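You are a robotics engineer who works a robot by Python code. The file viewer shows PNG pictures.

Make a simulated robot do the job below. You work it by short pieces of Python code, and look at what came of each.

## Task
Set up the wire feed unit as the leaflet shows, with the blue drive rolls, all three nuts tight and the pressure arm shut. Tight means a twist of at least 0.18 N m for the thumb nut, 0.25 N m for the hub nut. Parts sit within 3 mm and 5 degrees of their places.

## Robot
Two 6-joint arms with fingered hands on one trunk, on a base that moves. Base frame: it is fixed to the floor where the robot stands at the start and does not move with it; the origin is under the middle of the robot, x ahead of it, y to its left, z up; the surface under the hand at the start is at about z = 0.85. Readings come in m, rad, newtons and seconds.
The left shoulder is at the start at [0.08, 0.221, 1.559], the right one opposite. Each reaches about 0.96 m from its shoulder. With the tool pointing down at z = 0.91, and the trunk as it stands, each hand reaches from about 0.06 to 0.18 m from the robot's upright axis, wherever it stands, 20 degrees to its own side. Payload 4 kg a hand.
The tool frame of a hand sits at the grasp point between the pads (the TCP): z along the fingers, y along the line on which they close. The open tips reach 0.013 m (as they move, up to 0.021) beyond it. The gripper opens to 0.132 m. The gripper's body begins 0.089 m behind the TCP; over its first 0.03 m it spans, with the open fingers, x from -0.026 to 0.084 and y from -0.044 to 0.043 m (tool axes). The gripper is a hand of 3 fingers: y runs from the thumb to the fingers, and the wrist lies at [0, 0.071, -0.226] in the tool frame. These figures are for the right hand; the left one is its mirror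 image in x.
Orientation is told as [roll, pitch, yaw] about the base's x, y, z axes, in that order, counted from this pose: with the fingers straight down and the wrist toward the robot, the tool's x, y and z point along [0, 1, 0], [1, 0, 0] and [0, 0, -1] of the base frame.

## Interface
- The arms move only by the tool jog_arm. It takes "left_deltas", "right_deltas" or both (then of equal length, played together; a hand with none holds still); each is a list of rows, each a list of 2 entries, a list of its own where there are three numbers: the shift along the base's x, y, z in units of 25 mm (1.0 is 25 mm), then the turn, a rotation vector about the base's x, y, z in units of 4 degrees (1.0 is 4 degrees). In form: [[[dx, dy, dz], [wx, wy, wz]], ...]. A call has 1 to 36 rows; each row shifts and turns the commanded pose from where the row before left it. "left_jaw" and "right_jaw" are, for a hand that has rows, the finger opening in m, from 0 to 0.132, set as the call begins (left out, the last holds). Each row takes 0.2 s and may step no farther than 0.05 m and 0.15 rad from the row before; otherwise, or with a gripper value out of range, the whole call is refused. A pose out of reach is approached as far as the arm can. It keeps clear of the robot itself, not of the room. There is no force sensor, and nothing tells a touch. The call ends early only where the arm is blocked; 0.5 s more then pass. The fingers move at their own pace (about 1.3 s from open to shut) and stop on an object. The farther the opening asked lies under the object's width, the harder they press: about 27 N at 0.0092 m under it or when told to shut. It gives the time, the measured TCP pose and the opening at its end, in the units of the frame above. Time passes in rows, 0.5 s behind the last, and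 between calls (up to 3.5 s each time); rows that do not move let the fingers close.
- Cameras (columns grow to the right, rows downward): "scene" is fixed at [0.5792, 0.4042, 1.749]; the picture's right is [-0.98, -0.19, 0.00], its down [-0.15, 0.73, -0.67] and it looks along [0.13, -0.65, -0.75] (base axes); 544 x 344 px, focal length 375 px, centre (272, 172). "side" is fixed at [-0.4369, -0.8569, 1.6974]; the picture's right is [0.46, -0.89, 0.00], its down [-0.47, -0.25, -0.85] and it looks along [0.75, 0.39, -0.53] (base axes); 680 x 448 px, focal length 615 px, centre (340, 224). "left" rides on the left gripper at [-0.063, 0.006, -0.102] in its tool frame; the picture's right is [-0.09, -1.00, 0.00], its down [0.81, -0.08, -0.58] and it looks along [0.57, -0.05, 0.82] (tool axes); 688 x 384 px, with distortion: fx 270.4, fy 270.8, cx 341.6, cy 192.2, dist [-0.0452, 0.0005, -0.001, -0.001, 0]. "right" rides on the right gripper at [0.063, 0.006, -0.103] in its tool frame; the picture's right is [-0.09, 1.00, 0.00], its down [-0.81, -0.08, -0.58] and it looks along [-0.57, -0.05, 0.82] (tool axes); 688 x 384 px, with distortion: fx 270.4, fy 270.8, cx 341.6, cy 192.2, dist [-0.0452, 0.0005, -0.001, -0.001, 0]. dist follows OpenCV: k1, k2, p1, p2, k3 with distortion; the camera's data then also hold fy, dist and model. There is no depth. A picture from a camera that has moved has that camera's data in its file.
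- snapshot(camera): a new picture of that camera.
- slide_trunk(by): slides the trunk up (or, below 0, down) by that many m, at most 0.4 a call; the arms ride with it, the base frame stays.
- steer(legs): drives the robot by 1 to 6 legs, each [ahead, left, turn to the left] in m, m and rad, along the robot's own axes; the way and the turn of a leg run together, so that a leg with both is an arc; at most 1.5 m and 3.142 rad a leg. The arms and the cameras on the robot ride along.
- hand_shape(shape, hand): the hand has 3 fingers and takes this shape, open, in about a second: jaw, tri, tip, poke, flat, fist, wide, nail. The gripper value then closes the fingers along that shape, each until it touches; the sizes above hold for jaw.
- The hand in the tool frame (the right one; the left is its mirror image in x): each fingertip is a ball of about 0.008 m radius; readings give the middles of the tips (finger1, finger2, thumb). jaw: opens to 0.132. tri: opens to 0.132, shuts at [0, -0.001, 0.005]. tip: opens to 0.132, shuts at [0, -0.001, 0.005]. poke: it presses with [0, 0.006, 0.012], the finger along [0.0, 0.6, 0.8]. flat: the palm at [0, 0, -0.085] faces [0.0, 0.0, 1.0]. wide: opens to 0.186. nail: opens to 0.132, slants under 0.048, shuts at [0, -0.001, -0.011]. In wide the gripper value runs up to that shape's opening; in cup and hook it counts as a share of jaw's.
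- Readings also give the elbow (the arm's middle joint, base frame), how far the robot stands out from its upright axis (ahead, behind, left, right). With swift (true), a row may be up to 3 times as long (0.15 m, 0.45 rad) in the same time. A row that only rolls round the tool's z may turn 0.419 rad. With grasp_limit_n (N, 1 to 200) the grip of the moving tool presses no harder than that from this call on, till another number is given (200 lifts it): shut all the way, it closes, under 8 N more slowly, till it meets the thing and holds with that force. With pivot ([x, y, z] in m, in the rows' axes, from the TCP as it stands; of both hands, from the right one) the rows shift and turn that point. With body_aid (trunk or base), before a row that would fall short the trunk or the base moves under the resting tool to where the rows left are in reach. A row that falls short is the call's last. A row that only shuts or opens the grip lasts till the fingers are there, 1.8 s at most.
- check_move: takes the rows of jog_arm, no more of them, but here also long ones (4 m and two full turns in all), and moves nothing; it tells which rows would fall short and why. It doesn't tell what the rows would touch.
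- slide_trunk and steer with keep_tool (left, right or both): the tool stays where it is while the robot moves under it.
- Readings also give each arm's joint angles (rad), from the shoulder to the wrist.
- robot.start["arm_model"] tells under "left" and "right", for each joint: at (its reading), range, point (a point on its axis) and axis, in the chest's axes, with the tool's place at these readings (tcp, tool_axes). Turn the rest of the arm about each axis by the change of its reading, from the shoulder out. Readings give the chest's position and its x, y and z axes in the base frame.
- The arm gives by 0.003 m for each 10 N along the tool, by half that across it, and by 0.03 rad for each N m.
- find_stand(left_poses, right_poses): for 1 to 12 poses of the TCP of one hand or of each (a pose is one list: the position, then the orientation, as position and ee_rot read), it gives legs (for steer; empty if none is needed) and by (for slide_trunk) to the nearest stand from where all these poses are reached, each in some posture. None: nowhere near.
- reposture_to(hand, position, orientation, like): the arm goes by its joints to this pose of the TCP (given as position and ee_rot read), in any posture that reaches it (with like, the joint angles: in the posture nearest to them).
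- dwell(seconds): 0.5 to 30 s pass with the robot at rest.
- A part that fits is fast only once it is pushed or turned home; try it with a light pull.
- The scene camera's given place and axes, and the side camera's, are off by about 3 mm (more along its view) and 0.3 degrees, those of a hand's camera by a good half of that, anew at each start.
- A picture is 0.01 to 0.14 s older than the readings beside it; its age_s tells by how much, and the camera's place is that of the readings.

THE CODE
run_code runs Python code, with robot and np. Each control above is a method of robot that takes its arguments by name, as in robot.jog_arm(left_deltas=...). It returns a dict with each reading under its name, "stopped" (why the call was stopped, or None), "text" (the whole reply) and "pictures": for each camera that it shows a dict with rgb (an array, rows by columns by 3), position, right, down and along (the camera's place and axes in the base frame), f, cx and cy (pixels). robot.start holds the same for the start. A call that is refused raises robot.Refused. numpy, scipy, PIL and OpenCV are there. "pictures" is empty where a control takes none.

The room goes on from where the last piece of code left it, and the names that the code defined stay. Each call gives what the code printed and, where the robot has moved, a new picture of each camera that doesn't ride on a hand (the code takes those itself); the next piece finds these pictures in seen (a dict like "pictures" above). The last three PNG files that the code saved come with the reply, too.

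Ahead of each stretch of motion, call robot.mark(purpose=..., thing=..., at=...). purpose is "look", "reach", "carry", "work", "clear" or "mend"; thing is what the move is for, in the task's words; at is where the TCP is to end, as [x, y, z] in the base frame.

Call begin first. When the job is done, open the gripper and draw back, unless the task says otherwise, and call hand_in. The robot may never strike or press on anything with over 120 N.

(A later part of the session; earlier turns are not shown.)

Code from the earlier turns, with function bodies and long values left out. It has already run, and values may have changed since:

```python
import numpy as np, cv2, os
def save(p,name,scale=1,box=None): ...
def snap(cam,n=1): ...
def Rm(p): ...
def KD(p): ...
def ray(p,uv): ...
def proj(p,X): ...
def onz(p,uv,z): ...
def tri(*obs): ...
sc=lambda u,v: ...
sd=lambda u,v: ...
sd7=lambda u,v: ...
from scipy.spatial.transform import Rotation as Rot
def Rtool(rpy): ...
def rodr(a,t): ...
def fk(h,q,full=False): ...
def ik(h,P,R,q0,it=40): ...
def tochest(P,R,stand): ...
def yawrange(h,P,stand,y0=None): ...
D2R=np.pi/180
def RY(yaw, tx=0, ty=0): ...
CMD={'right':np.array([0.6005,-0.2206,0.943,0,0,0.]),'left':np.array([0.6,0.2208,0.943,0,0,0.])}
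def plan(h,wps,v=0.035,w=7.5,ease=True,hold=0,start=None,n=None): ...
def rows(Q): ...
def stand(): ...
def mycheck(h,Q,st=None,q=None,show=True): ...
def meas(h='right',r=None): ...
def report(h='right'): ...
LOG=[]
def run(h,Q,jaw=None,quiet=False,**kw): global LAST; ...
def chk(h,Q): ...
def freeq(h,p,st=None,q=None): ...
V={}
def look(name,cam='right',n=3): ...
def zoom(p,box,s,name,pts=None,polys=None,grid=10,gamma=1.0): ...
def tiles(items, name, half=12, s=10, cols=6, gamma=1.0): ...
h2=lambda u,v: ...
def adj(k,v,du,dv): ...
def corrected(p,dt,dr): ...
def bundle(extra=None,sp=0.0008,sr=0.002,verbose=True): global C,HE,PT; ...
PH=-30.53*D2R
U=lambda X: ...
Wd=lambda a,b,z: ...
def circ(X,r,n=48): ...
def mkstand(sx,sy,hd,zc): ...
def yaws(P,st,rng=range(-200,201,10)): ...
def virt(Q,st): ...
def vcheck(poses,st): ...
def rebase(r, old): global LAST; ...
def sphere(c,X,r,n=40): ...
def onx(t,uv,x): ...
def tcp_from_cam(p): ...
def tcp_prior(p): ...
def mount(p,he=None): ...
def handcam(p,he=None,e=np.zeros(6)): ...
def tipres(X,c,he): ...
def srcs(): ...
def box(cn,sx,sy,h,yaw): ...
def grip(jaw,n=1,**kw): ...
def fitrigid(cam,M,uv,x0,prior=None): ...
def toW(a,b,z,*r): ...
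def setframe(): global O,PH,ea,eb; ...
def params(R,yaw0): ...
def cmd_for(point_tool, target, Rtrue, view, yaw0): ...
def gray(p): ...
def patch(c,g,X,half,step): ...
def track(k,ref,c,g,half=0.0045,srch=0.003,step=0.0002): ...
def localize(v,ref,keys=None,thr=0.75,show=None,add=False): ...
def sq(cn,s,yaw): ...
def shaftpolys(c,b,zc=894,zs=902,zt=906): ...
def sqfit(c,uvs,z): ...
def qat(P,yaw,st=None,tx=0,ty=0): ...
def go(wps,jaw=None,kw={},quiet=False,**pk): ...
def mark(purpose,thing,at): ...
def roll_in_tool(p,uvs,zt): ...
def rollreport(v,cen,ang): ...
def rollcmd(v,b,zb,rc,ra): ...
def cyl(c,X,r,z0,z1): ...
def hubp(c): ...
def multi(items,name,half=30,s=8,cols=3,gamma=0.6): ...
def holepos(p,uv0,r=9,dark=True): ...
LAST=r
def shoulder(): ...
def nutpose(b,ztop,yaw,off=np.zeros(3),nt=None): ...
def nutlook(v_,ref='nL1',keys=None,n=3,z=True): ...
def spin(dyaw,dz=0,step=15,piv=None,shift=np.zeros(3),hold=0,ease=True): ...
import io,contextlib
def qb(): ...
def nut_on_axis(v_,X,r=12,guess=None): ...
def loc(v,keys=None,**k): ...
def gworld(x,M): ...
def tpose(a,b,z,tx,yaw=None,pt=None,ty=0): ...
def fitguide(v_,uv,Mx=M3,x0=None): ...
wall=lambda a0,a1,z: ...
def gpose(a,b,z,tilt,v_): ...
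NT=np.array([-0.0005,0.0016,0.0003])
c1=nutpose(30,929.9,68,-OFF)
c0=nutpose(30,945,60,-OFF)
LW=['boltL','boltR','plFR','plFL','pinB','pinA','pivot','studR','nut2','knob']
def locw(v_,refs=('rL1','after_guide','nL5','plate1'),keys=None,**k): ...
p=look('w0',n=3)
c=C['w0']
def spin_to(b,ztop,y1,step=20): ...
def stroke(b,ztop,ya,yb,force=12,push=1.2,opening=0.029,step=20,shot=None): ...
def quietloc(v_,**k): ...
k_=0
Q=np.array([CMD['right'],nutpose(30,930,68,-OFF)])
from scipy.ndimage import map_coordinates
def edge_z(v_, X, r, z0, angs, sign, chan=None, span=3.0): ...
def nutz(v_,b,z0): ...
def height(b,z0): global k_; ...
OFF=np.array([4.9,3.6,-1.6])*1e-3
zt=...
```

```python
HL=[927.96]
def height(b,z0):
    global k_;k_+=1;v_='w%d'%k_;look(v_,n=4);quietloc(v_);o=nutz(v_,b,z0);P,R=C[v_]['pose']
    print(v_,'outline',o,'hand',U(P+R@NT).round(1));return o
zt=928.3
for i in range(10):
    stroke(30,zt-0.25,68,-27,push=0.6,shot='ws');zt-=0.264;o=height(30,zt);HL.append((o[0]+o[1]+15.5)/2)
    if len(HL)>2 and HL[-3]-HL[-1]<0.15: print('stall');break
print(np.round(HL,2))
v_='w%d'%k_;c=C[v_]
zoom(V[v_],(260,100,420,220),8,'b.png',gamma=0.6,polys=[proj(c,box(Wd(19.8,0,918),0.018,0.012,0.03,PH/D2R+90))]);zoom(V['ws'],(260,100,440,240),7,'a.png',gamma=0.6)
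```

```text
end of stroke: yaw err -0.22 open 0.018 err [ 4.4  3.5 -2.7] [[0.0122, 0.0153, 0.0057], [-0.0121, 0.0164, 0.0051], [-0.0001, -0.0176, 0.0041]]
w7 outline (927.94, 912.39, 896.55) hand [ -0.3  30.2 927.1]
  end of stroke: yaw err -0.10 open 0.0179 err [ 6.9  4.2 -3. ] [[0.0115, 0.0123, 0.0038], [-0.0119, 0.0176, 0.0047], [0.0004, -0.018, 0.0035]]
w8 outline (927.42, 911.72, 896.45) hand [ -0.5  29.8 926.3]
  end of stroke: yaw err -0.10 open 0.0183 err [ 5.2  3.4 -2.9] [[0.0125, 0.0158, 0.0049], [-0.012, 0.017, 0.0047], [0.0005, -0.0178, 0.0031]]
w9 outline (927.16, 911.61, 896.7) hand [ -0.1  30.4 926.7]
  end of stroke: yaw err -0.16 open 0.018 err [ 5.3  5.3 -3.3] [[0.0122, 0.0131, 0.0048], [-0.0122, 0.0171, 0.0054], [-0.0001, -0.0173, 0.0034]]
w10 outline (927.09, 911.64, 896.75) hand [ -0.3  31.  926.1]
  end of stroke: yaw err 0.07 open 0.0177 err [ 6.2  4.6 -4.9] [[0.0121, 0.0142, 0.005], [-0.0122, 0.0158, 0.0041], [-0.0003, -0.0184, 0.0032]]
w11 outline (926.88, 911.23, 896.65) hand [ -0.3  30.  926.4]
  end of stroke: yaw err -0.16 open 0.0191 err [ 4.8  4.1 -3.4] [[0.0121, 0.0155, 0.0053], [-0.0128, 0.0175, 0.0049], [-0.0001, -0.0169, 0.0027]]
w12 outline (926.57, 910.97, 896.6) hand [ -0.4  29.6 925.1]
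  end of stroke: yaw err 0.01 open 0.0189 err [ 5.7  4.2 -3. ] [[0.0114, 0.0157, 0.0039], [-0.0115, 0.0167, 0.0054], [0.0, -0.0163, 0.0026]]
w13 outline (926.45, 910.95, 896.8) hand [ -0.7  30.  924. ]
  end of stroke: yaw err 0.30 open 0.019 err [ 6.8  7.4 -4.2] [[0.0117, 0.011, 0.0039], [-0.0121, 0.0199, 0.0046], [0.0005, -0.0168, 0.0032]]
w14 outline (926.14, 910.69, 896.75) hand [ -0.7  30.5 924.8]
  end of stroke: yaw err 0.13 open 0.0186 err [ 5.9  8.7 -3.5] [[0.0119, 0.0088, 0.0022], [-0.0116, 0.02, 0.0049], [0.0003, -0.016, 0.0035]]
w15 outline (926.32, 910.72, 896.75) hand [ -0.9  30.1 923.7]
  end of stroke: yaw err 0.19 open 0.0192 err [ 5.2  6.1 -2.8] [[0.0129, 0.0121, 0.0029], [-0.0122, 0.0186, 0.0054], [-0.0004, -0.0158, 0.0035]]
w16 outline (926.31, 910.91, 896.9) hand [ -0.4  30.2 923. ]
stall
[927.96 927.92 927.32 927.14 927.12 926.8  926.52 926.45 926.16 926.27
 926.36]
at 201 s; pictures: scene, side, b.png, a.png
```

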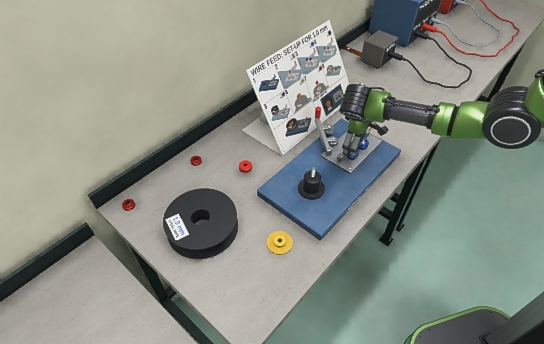

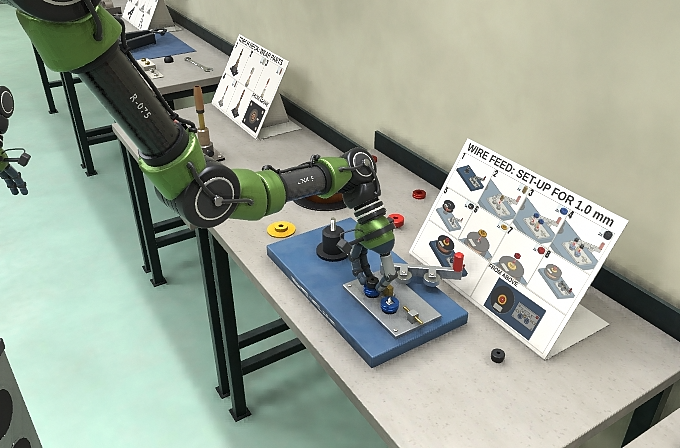

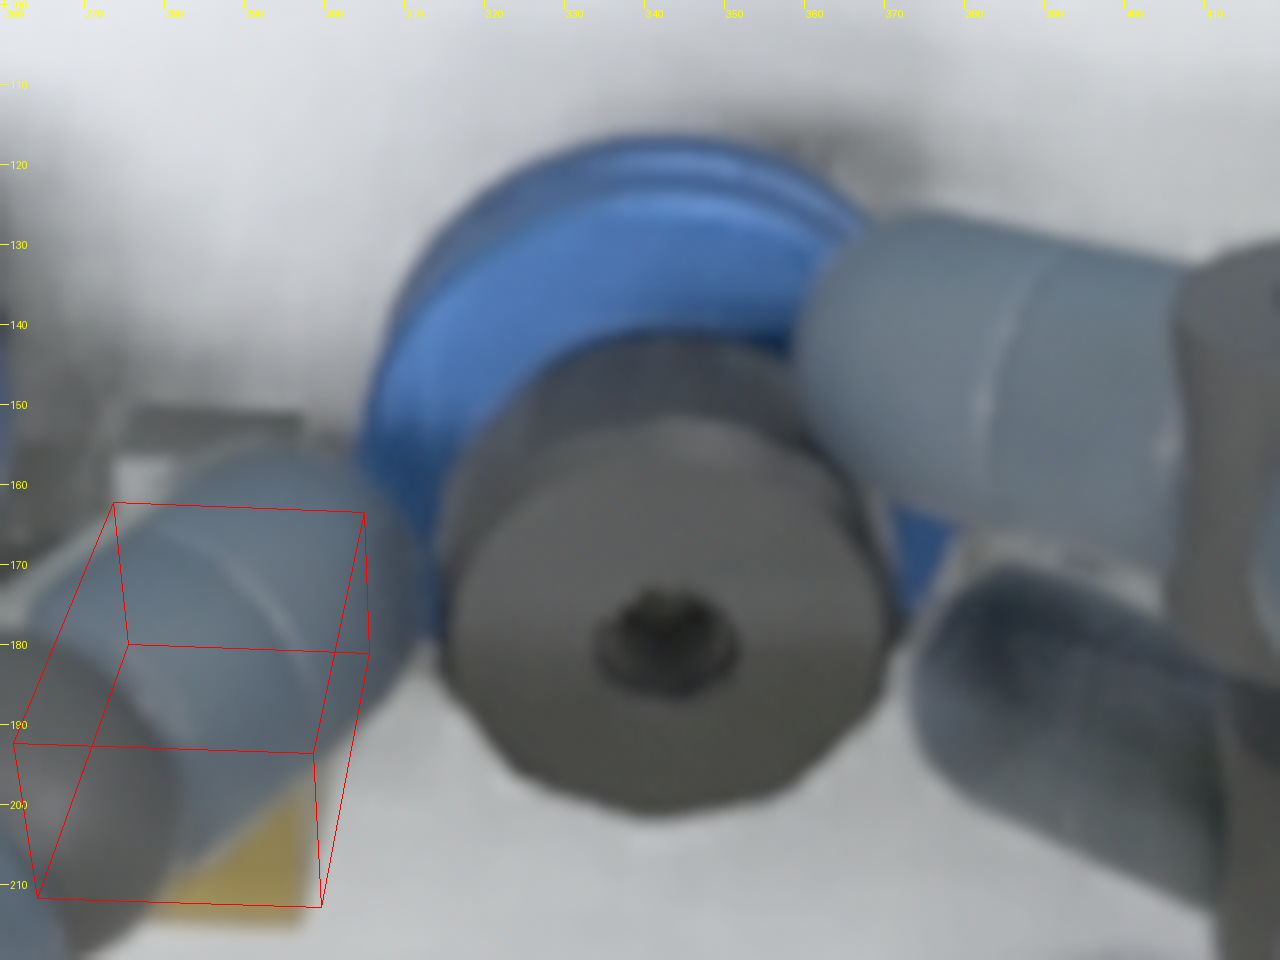

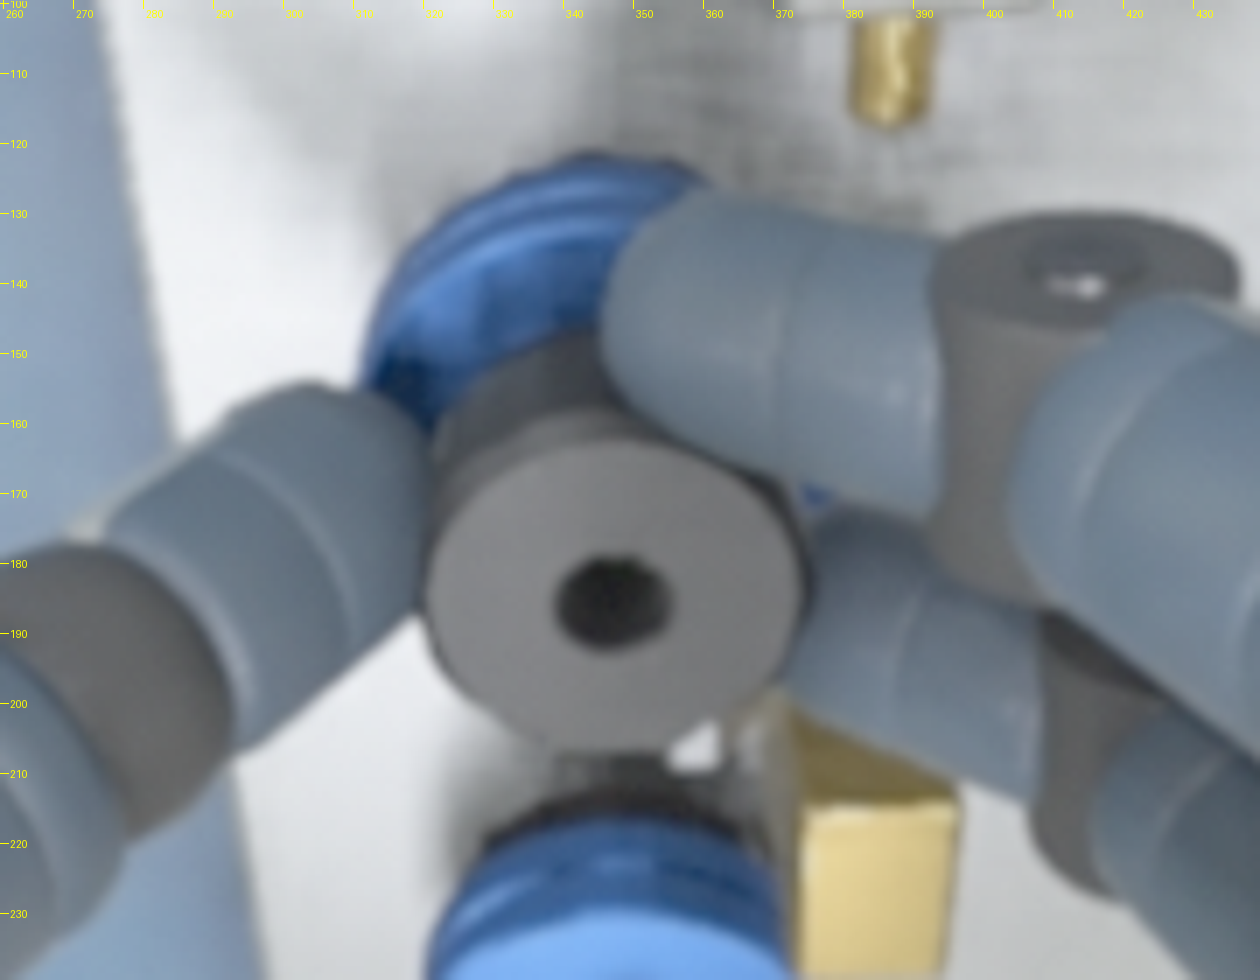

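```python
import inspect
height(30,926)
save(V['w%d'%k_],'a.png',2)
p=snap('scene',3);save(p,'b.png',2)
p=snap('side',3);save(p,'c.png',2)
print(list(V.keys()))
print(LW)
```

```text
w17 outline (926.3, 910.85, 896.9) hand [ -0.4  30.2 923. ]
['plate1', 'start', 'scene', 'side', 'standA', 'guide0', 'guide1', 'guide2', 'guide3', 'guide4', 'guide5', 'pock1', 'pock2', 'pock3', 'pock4', 'after_guide', 'b2a', 'b2b', 'b2c', 'rL1', 'rL2', 'rL3', 'rL4', 'rL5', 'b1a', 'b1b', 'b1c', 'rR1', 'rR2', 'rR3', 'rolls', 'n1a', 'n1b', 'n1c', 'leaf1', 'leaf2', 'nL1', 'nL2', 'nL3', 'nL4', 'nL5', 'nL6', 'm1', 'm2', 'm3', 'm4', 'm5', 'm6', 'm7', 'm8', 'w0', 'ws0', 'w1', 'ws1', 'w2', 'w3', 'w4', 'w5', 'w6', 'ws', 'w7', 'w8', 'w9', 'w10', 'w11', 'w12', 'w13', 'w14', 'w15', 'w16', 'w17']
['boltL', 'boltR', 'plFR', 'plFL', 'pinB', 'pinA', 'pivot', 'studR', 'nut2', 'knob']
at 201 s; pictures: a.png, b.png, c.png
```

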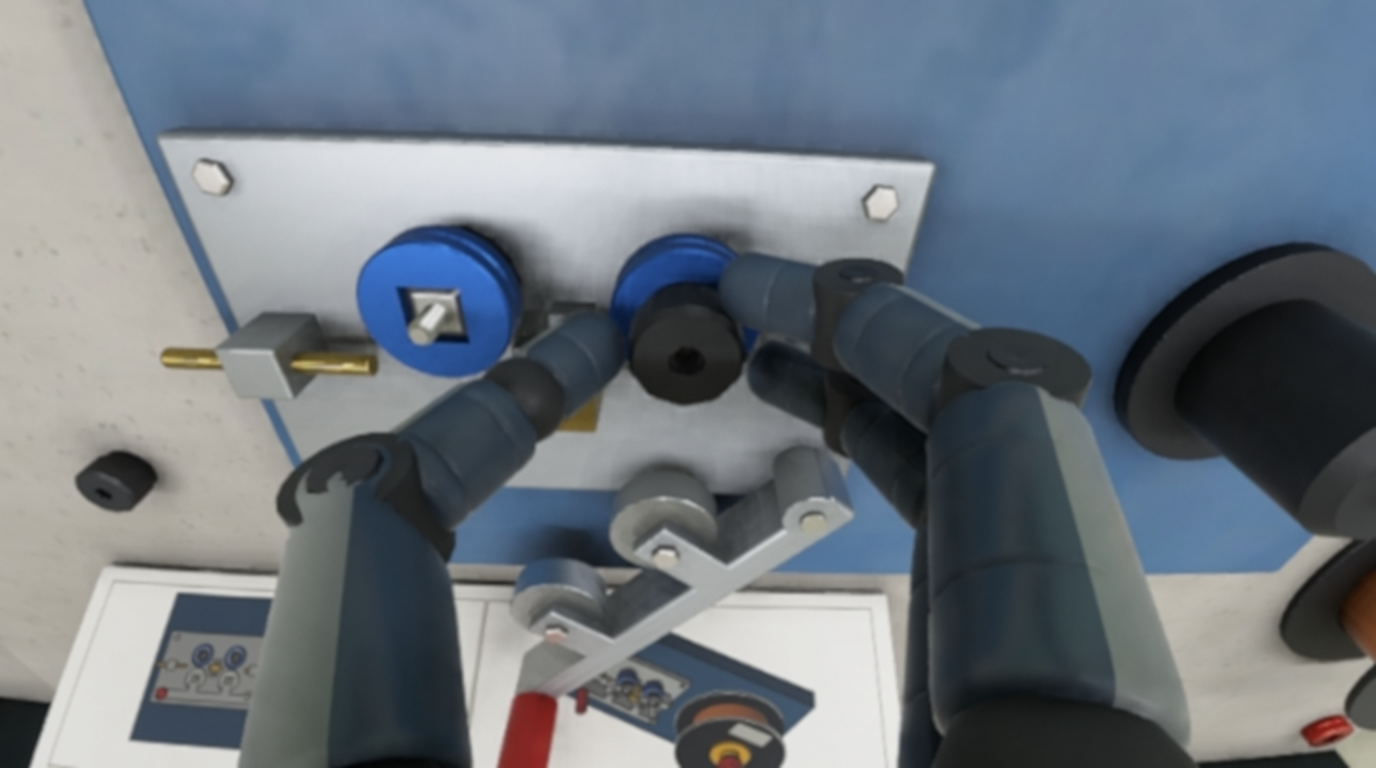

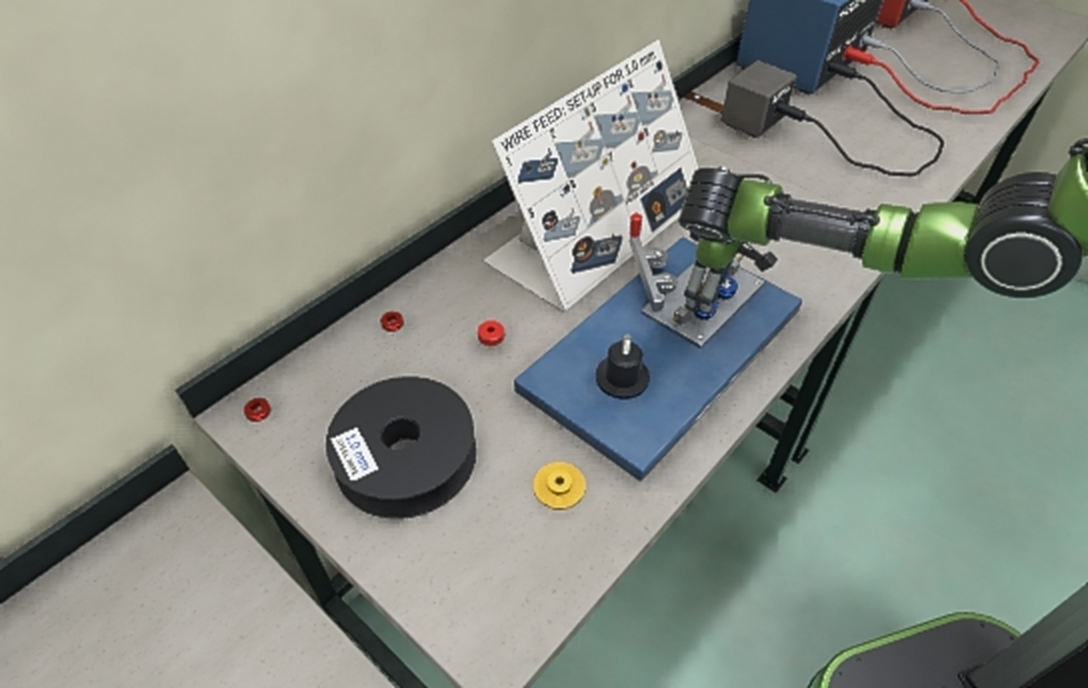

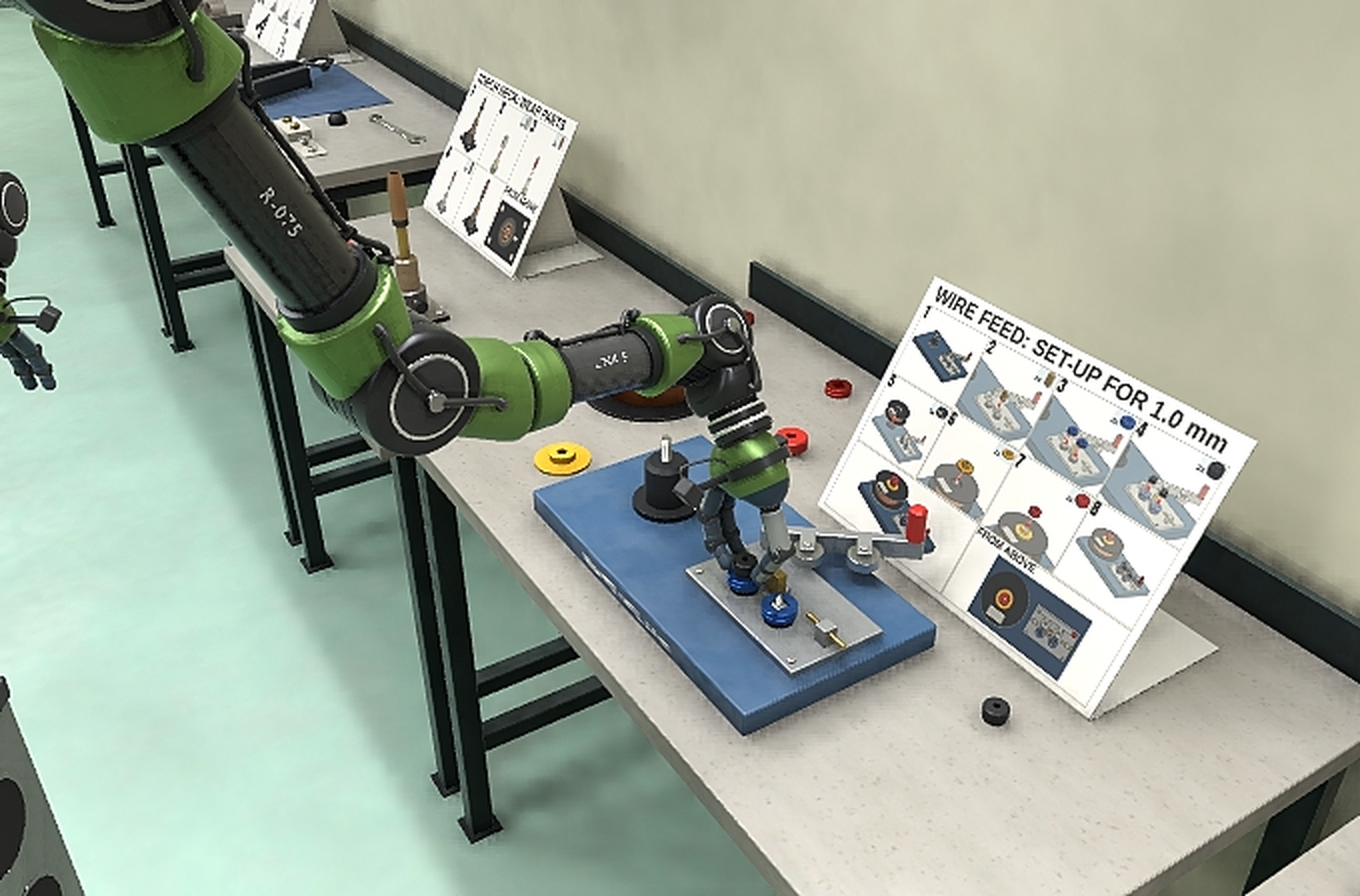

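```python
P,R=C['w17']['pose'];print((P-CMD['right'][:3])*1e3, Rot.from_matrix(R@RY(*CMD['right'][3:]).T).as_rotvec()/D2R)
s=robot.snapshot(camera='right');print([k for k in s if k!='pictures']);print(s['text'])
for c,l in LOG[-12:]:
    P=np.array(l['right_position']);print(c.round(4),((P-c[:3])*1e3).round(1),(Rot.from_matrix(Rtool(l['right_ee_rot'])@RY(*c[3:]).T).as_rotvec()/D2R).round(2),l['right_fingertips'],l['chest position'])
zoom(V['w17'],(270,100,430,230),7,'a.png',gamma=0.6)
```

```text
[ 4.6767  3.979  -4.2678] [ 0.3707 -0.0035 -0.3186]
['stopped', 'text', 'taken']
taken
[  0.4835  -0.4564   0.9283 -27.       0.       0.    ] [ 6.2  4.6 -4.9] [-0.15 -0.05  0.07] [[0.0121, 0.0142, 0.005], [-0.0122, 0.0158, 0.0041], [-0.0003, -0.0184, 0.0032]] [-0.1172, -0.075, 1.5847]
[ 0.4836 -0.4589  0.9289 68.      0.      0.    ] [ 3.8  3.3 -2.9] [-0.1  -0.08 -0.1 ] [[0.0119, 0.0218, 0.0046], [-0.0123, 0.0236, 0.0049], [0.0002, -0.0226, 0.0042]] [-0.1186, -0.0739, 1.5846]
[  0.4835  -0.4564   0.928  -27.       0.       0.    ] [ 4.8  4.1 -3.4] [-0.31  0.03 -0.16] [[0.0121, 0.0155, 0.0053], [-0.0128, 0.0175, 0.0049], [-0.0001, -0.0169, 0.0027]] [-0.117, -0.0738, 1.5834]
[ 0.4836 -0.4589  0.9286 68.      0.      0.    ] [ 4.2  3.2 -3.2] [-0.04 -0.11 -0.1 ] [[0.0118, 0.0221, 0.0049], [-0.0119, 0.0216, 0.0044], [0.0004, -0.0248, 0.0037]] [-0.1175, -0.0739, 1.5835]
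[  0.4835  -0.4564   0.9278 -27.       0.       0.    ] [ 5.7  4.2 -3. ] [-0.33  0.1   0.01] [[0.0114, 0.0157, 0.0039], [-0.0115, 0.0167, 0.0054], [0.0, -0.0163, 0.0026]] [-0.1169, -0.0741, 1.5834]
[ 0.4836 -0.4589  0.9284 68.      0.      0.    ] [ 3.4  3.9 -3.9] [0.23 0.28 0.07] [[0.0123, 0.0216, 0.0055], [-0.0119, 0.0226, 0.0051], [0.0002, -0.0237, 0.0033]] [-0.1176, -0.0733, 1.5834]
[  0.4835  -0.4564   0.9275 -27.       0.       0.    ] [ 6.8  7.4 -4.2] [-0.43  0.16  0.3 ] [[0.0117, 0.011, 0.0039], [-0.0121, 0.0199, 0.0046], [0.0005, -0.0168, 0.0032]] [-0.1164, -0.0731, 1.583]
[ 0.4836 -0.4589  0.9281 68.      0.      0.    ] [ 5.   3.3 -2.2] [-0.01 -0.18 -0.05] [[0.012, 0.0153, 0.0043], [-0.0117, 0.0214, 0.0047], [-0.0003, -0.0214, 0.0031]] [-0.1167, -0.0732, 1.5839]
[  0.4835  -0.4564   0.9272 -27.       0.       0.    ] [ 5.9  8.7 -3.5] [-0.18  0.15  0.13] [[0.0119, 0.0088, 0.0022], [-0.0116, 0.02, 0.0049], [0.0003, -0.016, 0.0035]] [-0.1151, -0.0724, 1.5832]
[ 0.4836 -0.4589  0.9278 68.      0.      0.    ] [ 4.6  3.8 -2.9] [-0.05  0.02 -0.05] [[0.0118, 0.0161, 0.0035], [-0.012, 0.0232, 0.0041], [0.0007, -0.0209, 0.0033]] [-0.1166, -0.0735, 1.5831]
[  0.4835  -0.4564   0.927  -27.       0.       0.    ] [ 5.2  6.1 -2.8] [-0.21 -0.02  0.19] [[0.0129, 0.0121, 0.0029], [-0.0122, 0.0186, 0.0054], [-0.0004, -0.0158, 0.0035]] [-0.1179, -0.0715, 1.5835]
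[ 0.4836 -0.4589  0.9276 68.      0.      0.    ] [ 6.3  3.8 -3.6] [ 0.28  0.07 -0.16] [[0.0119, 0.0174, 0.0031], [-0.012, 0.0217, 0.0045], [0.0001, -0.0227, 0.0041]] [-0.1174, -0.0737, 1.5831]
at 201 s; pictures: a.png
```

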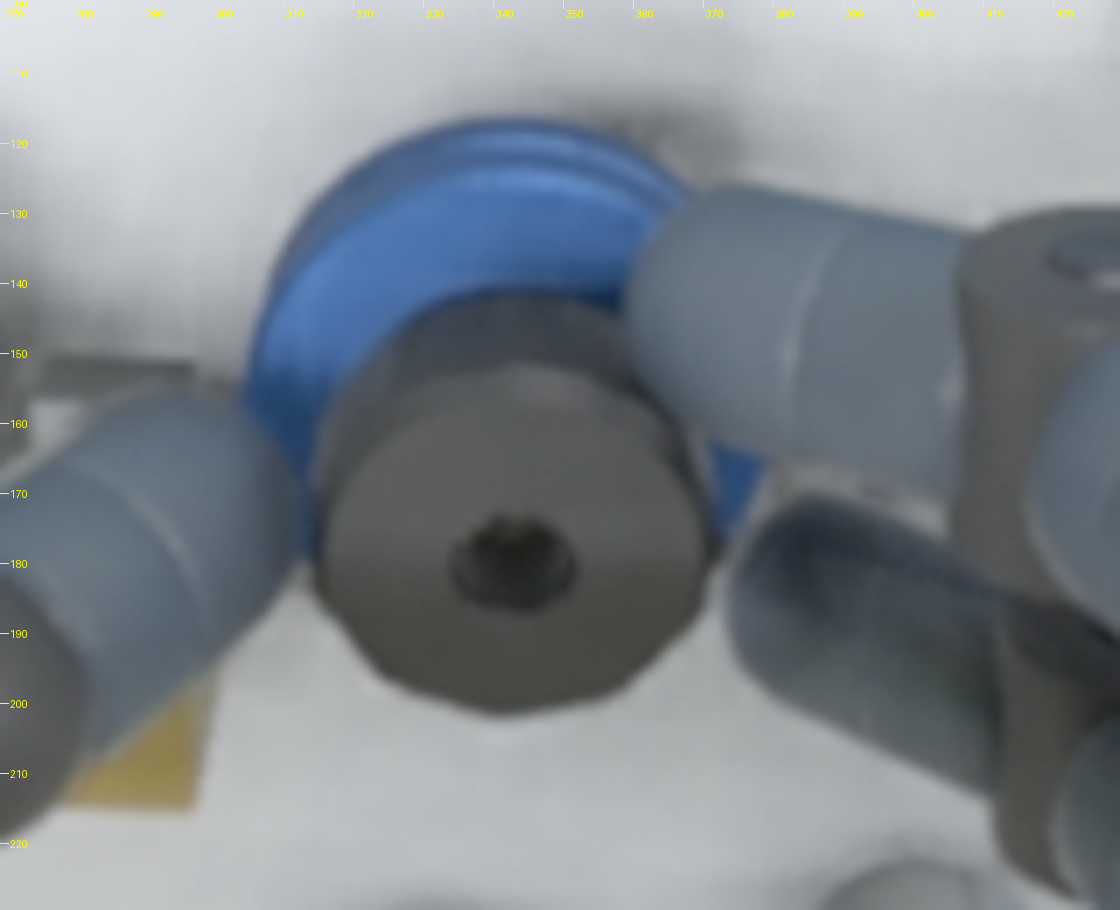

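```python
OFF=np.array([4.7,4.0,-4.0])*1e-3
def st_():
    e=Rot.from_matrix(meas()[1]@RY(*CMD['right'][3:]).T).as_rotvec()/D2R
    print('yaw',CMD['right'][3].round(1),'rot err',e.round(2),'open',LAST['right_opening'],'err',((meas()[0]-CMD['right'][:3])*1e3).round(1),LAST['right_fingertips'],LAST['right_joint angles'],LAST['stopped'])
T=nutpose(30,925.8,68,-OFF);mark('work','left thumb nut',T[:3]+OFF)
Q=np.array([CMD['right'],T,T]);run('right',Q[:2],quiet=True);grip(0.0,grasp_limit_n=200,quiet=True);st_();look('f0',n=4)
run('right',spin_to(30,925.5,38,10),quiet=True);st_();look('f1',n=4)
for v in ('f0','f1'):
    quietloc(v);P,R=C[v]['pose'];print(v,U(P+R@NT).round(1),nutz(v,30,926))
zoom(V['f0'],(280,110,410,220),7,'a.png',gamma=0.6);zoom(V['f1'],(280,110,410,220),7,'b.png',gamma=0.6)
```

```text
yaw 68.0 rot err [ 0.42 -0.17 -0.45] open 0.0188 err [ 5.5  2.1 -4.2] [[0.0119, 0.018, 0.006], [-0.0117, 0.0176, 0.0049], [-0.0012, -0.0149, 0.0032]] [0.827, 0.319, 0.0, 1.112, -0.691, -1.496, -1.44] None
yaw 38.0 rot err [ 0.18 -0.23  0.22] open 0.0183 err [ 4.9  2.4 -2.8] [[0.0116, 0.0159, 0.0033], [-0.0114, 0.0154, 0.0046], [-0.0012, -0.0149, 0.0032]] [0.846, 0.433, 0.0, 0.937, -0.586, -1.742, -1.014] None
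f0 [  1.1  28.4 925.9] (926.2, 910.65, 896.75)
f1 [  0.9  28.2 925.8] (926.5, 910.65, 897.9)
at 204 s; pictures: scene, side, a.png, b.png
```

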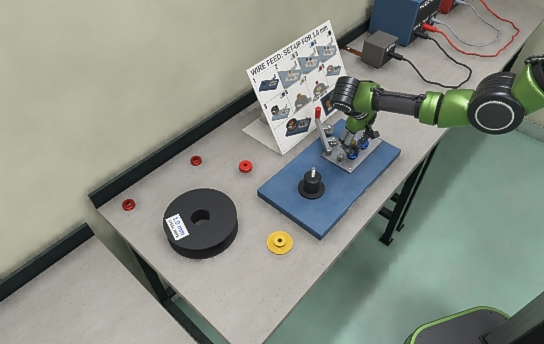

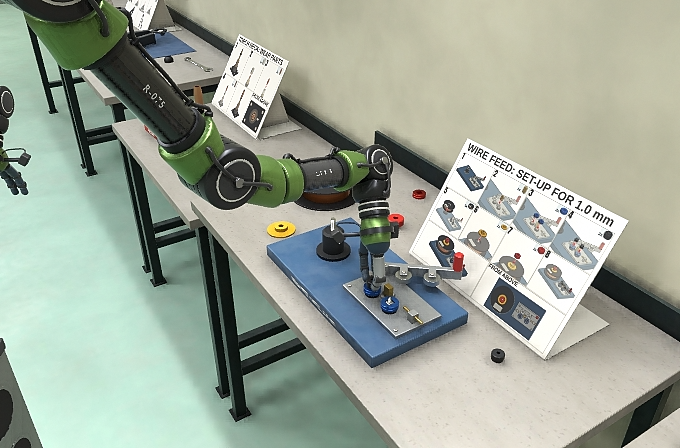

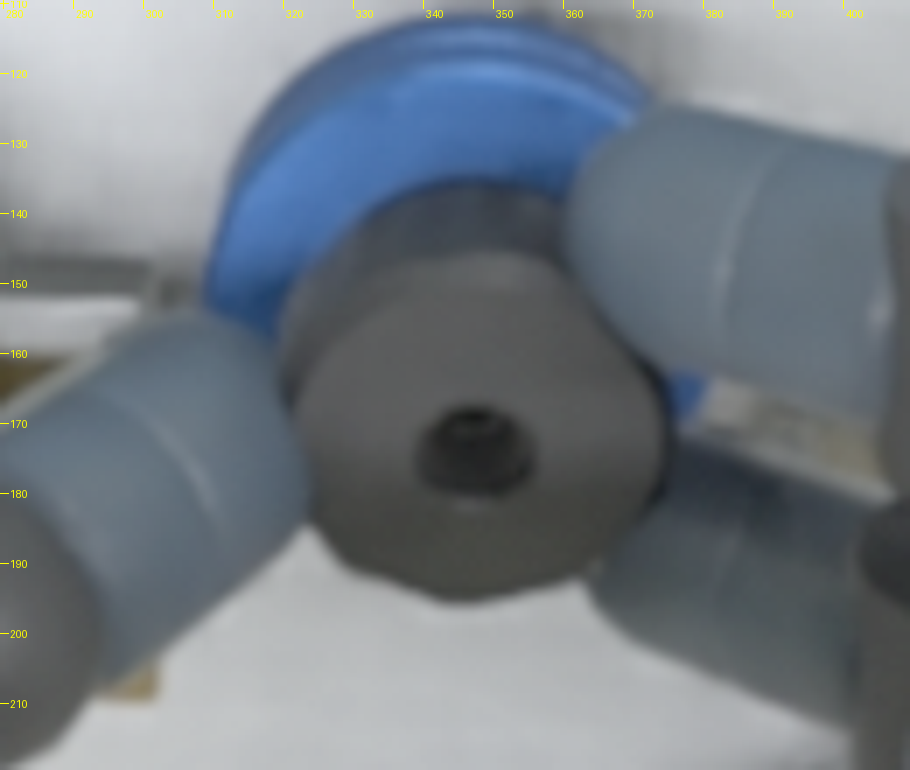

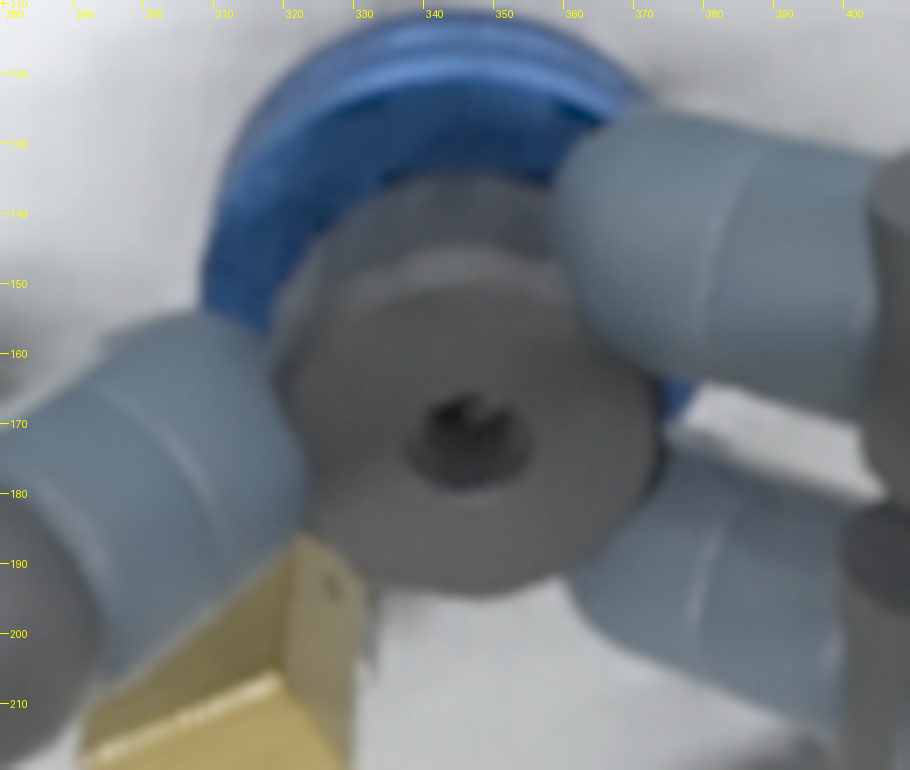

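```python
run('right',spin_to(30,925.5,18,10),quiet=True);st_();look('f2',n=4)
for v in ('f2',):
    quietloc(v);P,R=C[v]['pose'];print(v,U(P+R@NT).round(1),nutz(v,30,926))
zoom(V['f2'],(280,110,410,220),7,'a.png',gamma=0.6)
```

```text
yaw 18.0 rot err [0.   0.   0.62] open 0.018 err [ 3.3  1.5 -4.1] [[0.0116, 0.0159, 0.0033], [-0.0114, 0.0154, 0.0046], [-0.0012, -0.0149, 0.0032]] [0.874, 0.506, 0.0, 0.819, -0.449, -1.857, -0.717] None
f2 [  0.   27.9 925.7] (927.9, 910.45, 897.95)
at 205 s; pictures: scene, side, a.png
```

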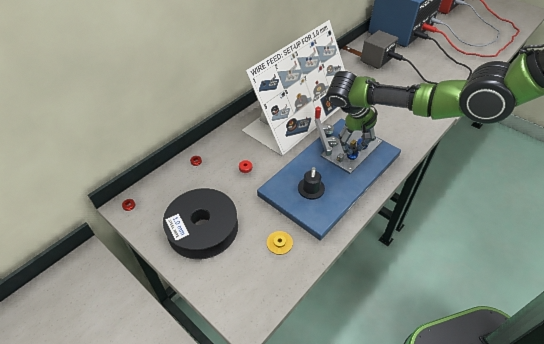

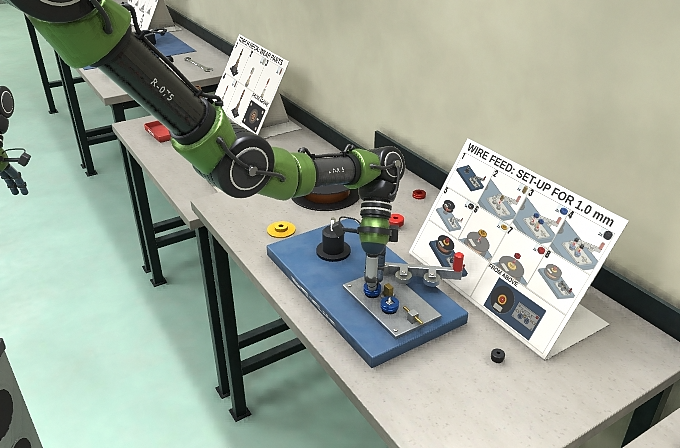

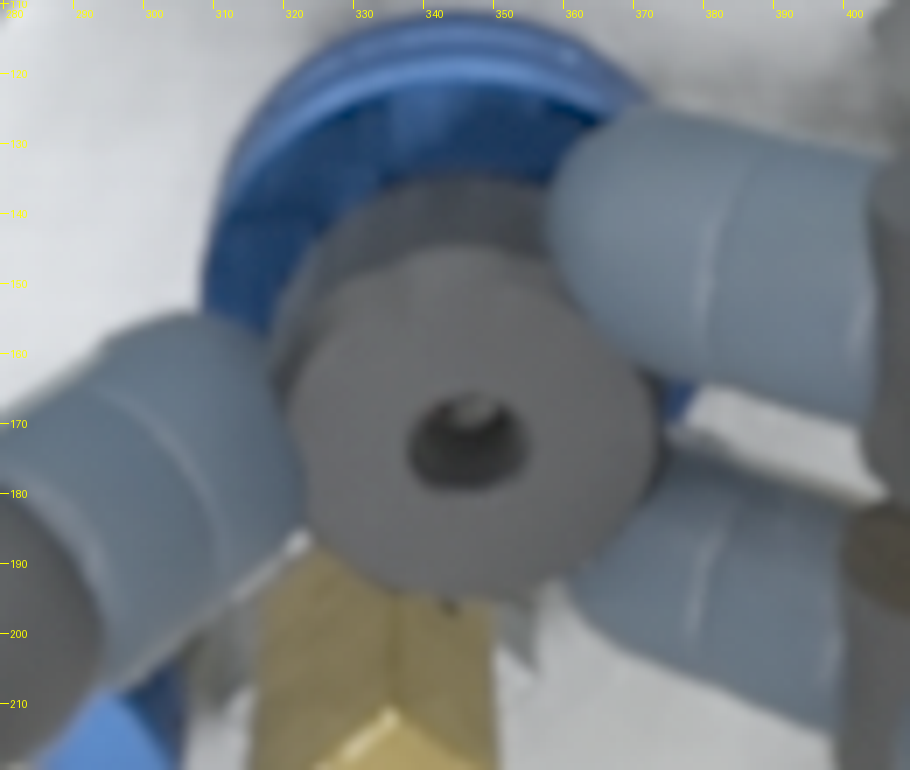

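```python
for v in ['w12','w13','w14','w15','w16','w17','ws0','ws1','ws','f0','f1','f2']:
    try:
        with contextlib.redirect_stdout(io.StringIO()) as so: locw(v)
        P,R=C[v]['pose'];cm=V[v]['cmd'];print(v,cm[3].round(0),((P-cm[:3])*1e3).round(1),(Rot.from_matrix(R@RY(*cm[3:]).T).as_rotvec()/D2R).round(2),'meas',(Rot.from_matrix(V[v]['tcp'][1]@RY(*cm[3:]).T).as_rotvec()/D2R).round(2),so.getvalue().split('\n')[0][:200])
    except Exception as e: print(v,e)
for c,l in LOG[-45:]:
    print(c[3].round(0),(Rot.from_matrix(Rtool(l['right_ee_rot'])@RY(*c[3:]).T).as_rotvec()/D2R).round(2)[2],end=' | ')
save(V['f2'],'a.png',2)
```

```text
w12 68.0 [ 4.3  3.5 -3.2] [ 0.   -0.15 -0.12] meas [-0.04 -0.11 -0.1 ] w12 {'boltL': (0.97, 0.2), 'boltR': (0.98, 0.1), 'plFR': (0.96, 0.1), 'plFL': (0.99, 1.1), 'pinB': (0.94, 0.1), 'nut2': (0.99, 0.3)}
w13 68.0 [ 4.3  4.  -4. ] [ 0.27  0.2  -0.1 ] meas [0.23 0.28 0.07] w13 {'boltL': (0.95, 0.3), 'boltR': (0.98, 0.3), 'plFR': (0.95, 0.2), 'plFL': (0.99, 0.8), 'pinB': (0.94, 0.1), 'nut2': (0.99, 0.0)}
w14 68.0 [ 4.6  4.4 -3. ] [ 0.14 -0.17 -0.32] meas [-0.01 -0.18 -0.05] w14 {'boltL': (0.96, 0.3), 'boltR': (0.98, 0.1), 'plFR': (0.95, 0.1), 'plFL': (1.0, 0.9), 'pinB': (0.93, 0.1), 'nut2': (0.99, 0.1)}
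w15 68.0 [ 4.2  4.2 -3.8] [ 0.02  0.01 -0.17] meas [-0.05  0.02 -0.05] w15 {'boltL': (0.96, 0.4), 'boltR': (0.99, 0.3), 'plFR': (0.94, 0.4), 'plFL': (0.99, 1.0), 'pinB': (0.92, 0.1), 'nut2': (0.99, 0.1)}
w16 68.0 [ 4.7  4.  -4.3] [ 0.37 -0.   -0.32] meas [ 0.28  0.07 -0.16] w16 {'boltL': (0.95, 0.4), 'boltR': (0.98, 0.2), 'plFR': (0.94, 0.2), 'plFL': (1.0, 0.7), 'pinB': (0.9, 0.1), 'nut2': (0.97, 0.1)}
w17 68.0 [ 4.7  4.  -4.3] [ 0.37 -0.   -0.32] meas [ 0.28  0.07 -0.16] w17 {'boltL': (0.95, 0.4), 'boltR': (0.98, 0.2), 'plFR': (0.94, 0.2), 'plFL': (1.0, 0.7), 'pinB': (0.91, 0.1), 'nut2': (0.97, 0.1)}
ws0 -27.0 [ 5.2  3.5 -1.9] [-0.75  0.05 -0.19] meas [-0.38  0.13 -0.04] ws0 {'boltR': (0.88, 0.8), 'plFL': (0.99, 0.6), 'pinB': (0.81, 0.5), 'pivot': (0.97, 0.3)}
ws1 -27.0 [ 5.   4.1 -1.6] [-0.26 -0.03 -0.44] meas [-0.03 -0.05 -0.22] ws1 {'boltR': (0.85, 0.7), 'plFL': (0.99, 0.7), 'pinB': (0.84, 1.2), 'pivot': (0.97, 0.3)}
ws -27.0 [ 5.4  7.2 -3.9] [-0.38  0.    0.07] meas [-0.21 -0.02  0.19] ws {'boltR': (0.88, 0.9), 'plFL': (0.99, 0.8), 'pinB': (0.8, 1.3), 'pivot': (0.97, 0.3)}
f0 68.0 [ 4.8  2.1 -3.9] [ 0.45 -0.09 -0.44] meas [ 0.42 -0.17 -0.45] f0 {'boltL': (0.98, 0.4), 'boltR': (0.98, 0.2), 'plFR': (0.97, 0.2), 'plFL': (0.99, 0.8), 'pinB': (0.96, 0.3), 'nut2': (0.99, 0.3)}
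f1 38.0 [ 4.6  2.  -3.7] [ 0.19 -0.22  0.21] meas [ 0.18 -0.23  0.22] f1 {'boltL': (0.93, 0.7), 'boltR': (0.97, 0.2), 'plFL': (1.0, 0.7), 'pinB': (0.9, 0.2)}
f2 18.0 [ 3.7  2.2 -3.8] [ 0.12 -0.12  0.69] meas [0.   0.   0.62] f2 {'boltL': (0.84, 0.1), 'pinB': (0.88, 0.2), 'nut2': (0.95, 0.5)}
-31.0 -0.09 | -31.0 -0.09 | -31.0 -0.08 | -31.0 -0.08 | -31.0 -0.08 | -31.0 -0.08 | 0.0 -0.41 | 68.0 -0.33 | 68.0 -0.33 | -27.0 -0.04 | 68.0 0.01 | -27.0 -0.22 | 68.0 -0.1 | -27.0 -0.16 | 68.0 0.12 | -27.0 -0.33 | 68.0 -0.28 | -27.0 -0.1 | 68.0 -0.16 | -27.0 -0.27 | 68.0 -0.28 | -27.0 -0.22 | 68.0 -0.39 | -27.0 -0.1 | 68.0 -0.16 | -27.0 -0.1 | 68.0 0.07 | -27.0 -0.16 | 68.0 0.01 | -27.0 0.07 | 68.0 -0.1 | -27.0 -0.16 | 68.0 -0.1 | -27.0 0.01 | 68.0 0.07 | -27.0 0.3 | 68.0 -0.05 | -27.0 0.13 | 68.0 -0.05 | -27.0 0.19 | 68.0 -0.16 | 68.0 -0.45 | 68.0 -0.45 | 38.0 0.22 | 18.0 0.62 |
at 205 s; pictures: a.png
```

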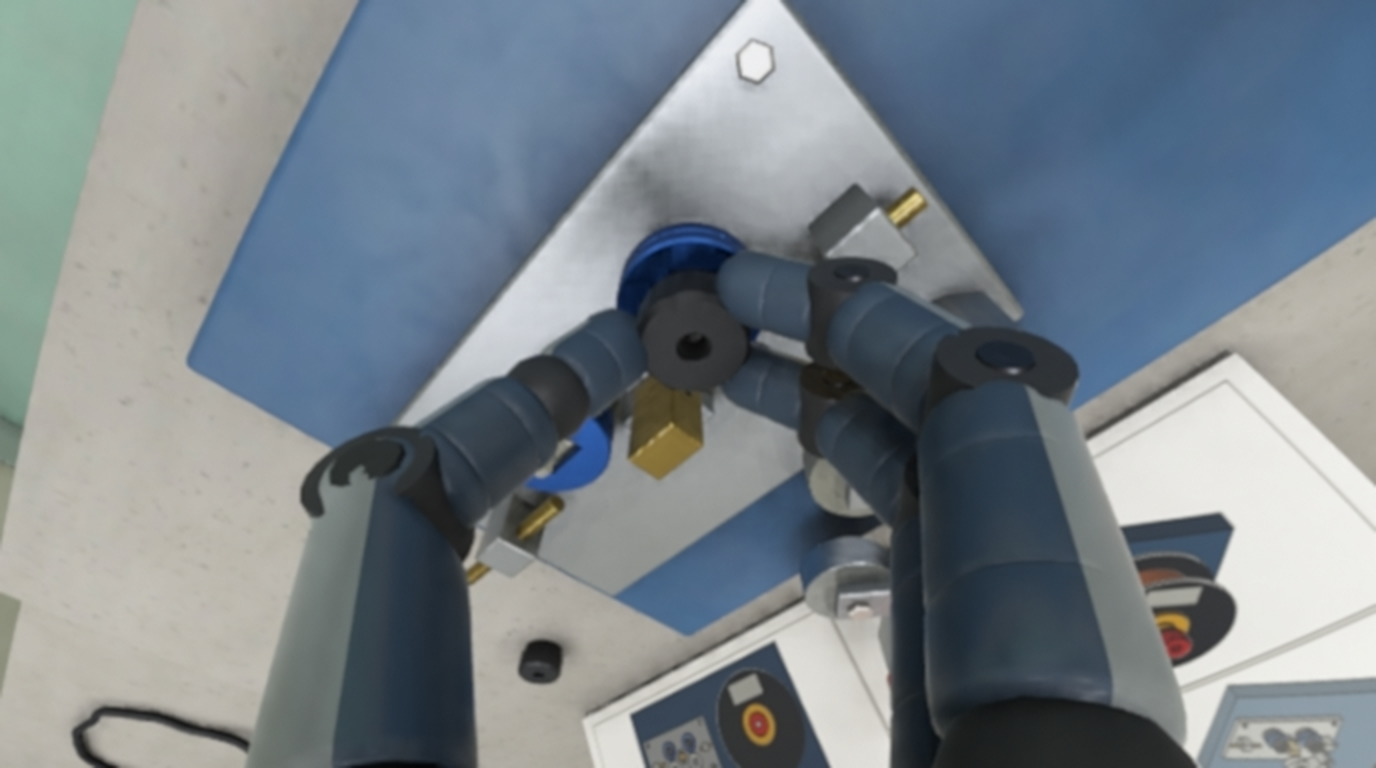

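```python
run('right',spin_to(30,925.5,-2,10),quiet=True);st_();look('f3',n=4)
locw('f3')
zoom(V['f3'],(280,110,410,220),7,'a.png',gamma=0.6)
```

```text
yaw -2.0 rot err [-0.06 -0.06 -0.01] open 0.0185 err [ 3.7  4.8 -3.9] [[0.0126, 0.0153, 0.004], [-0.0119, 0.0177, 0.0061], [-0.0005, -0.0155, 0.0026]] [0.909, 0.564, 0.0, 0.717, -0.26, -1.927, -0.398] None
f3 {'boltL': (0.81, 0.1), 'boltR': (0.88, 0.6), 'pivot': (0.86, 0.2), 'nut2': (0.92, 0.2)}
  true-cmd mm [ 3.6  4.5 -4.3] deg [0.   0.01 0.26] corr [ 0.1 -0.6 -0.3]
at 207 s; pictures: scene, side, a.png
```

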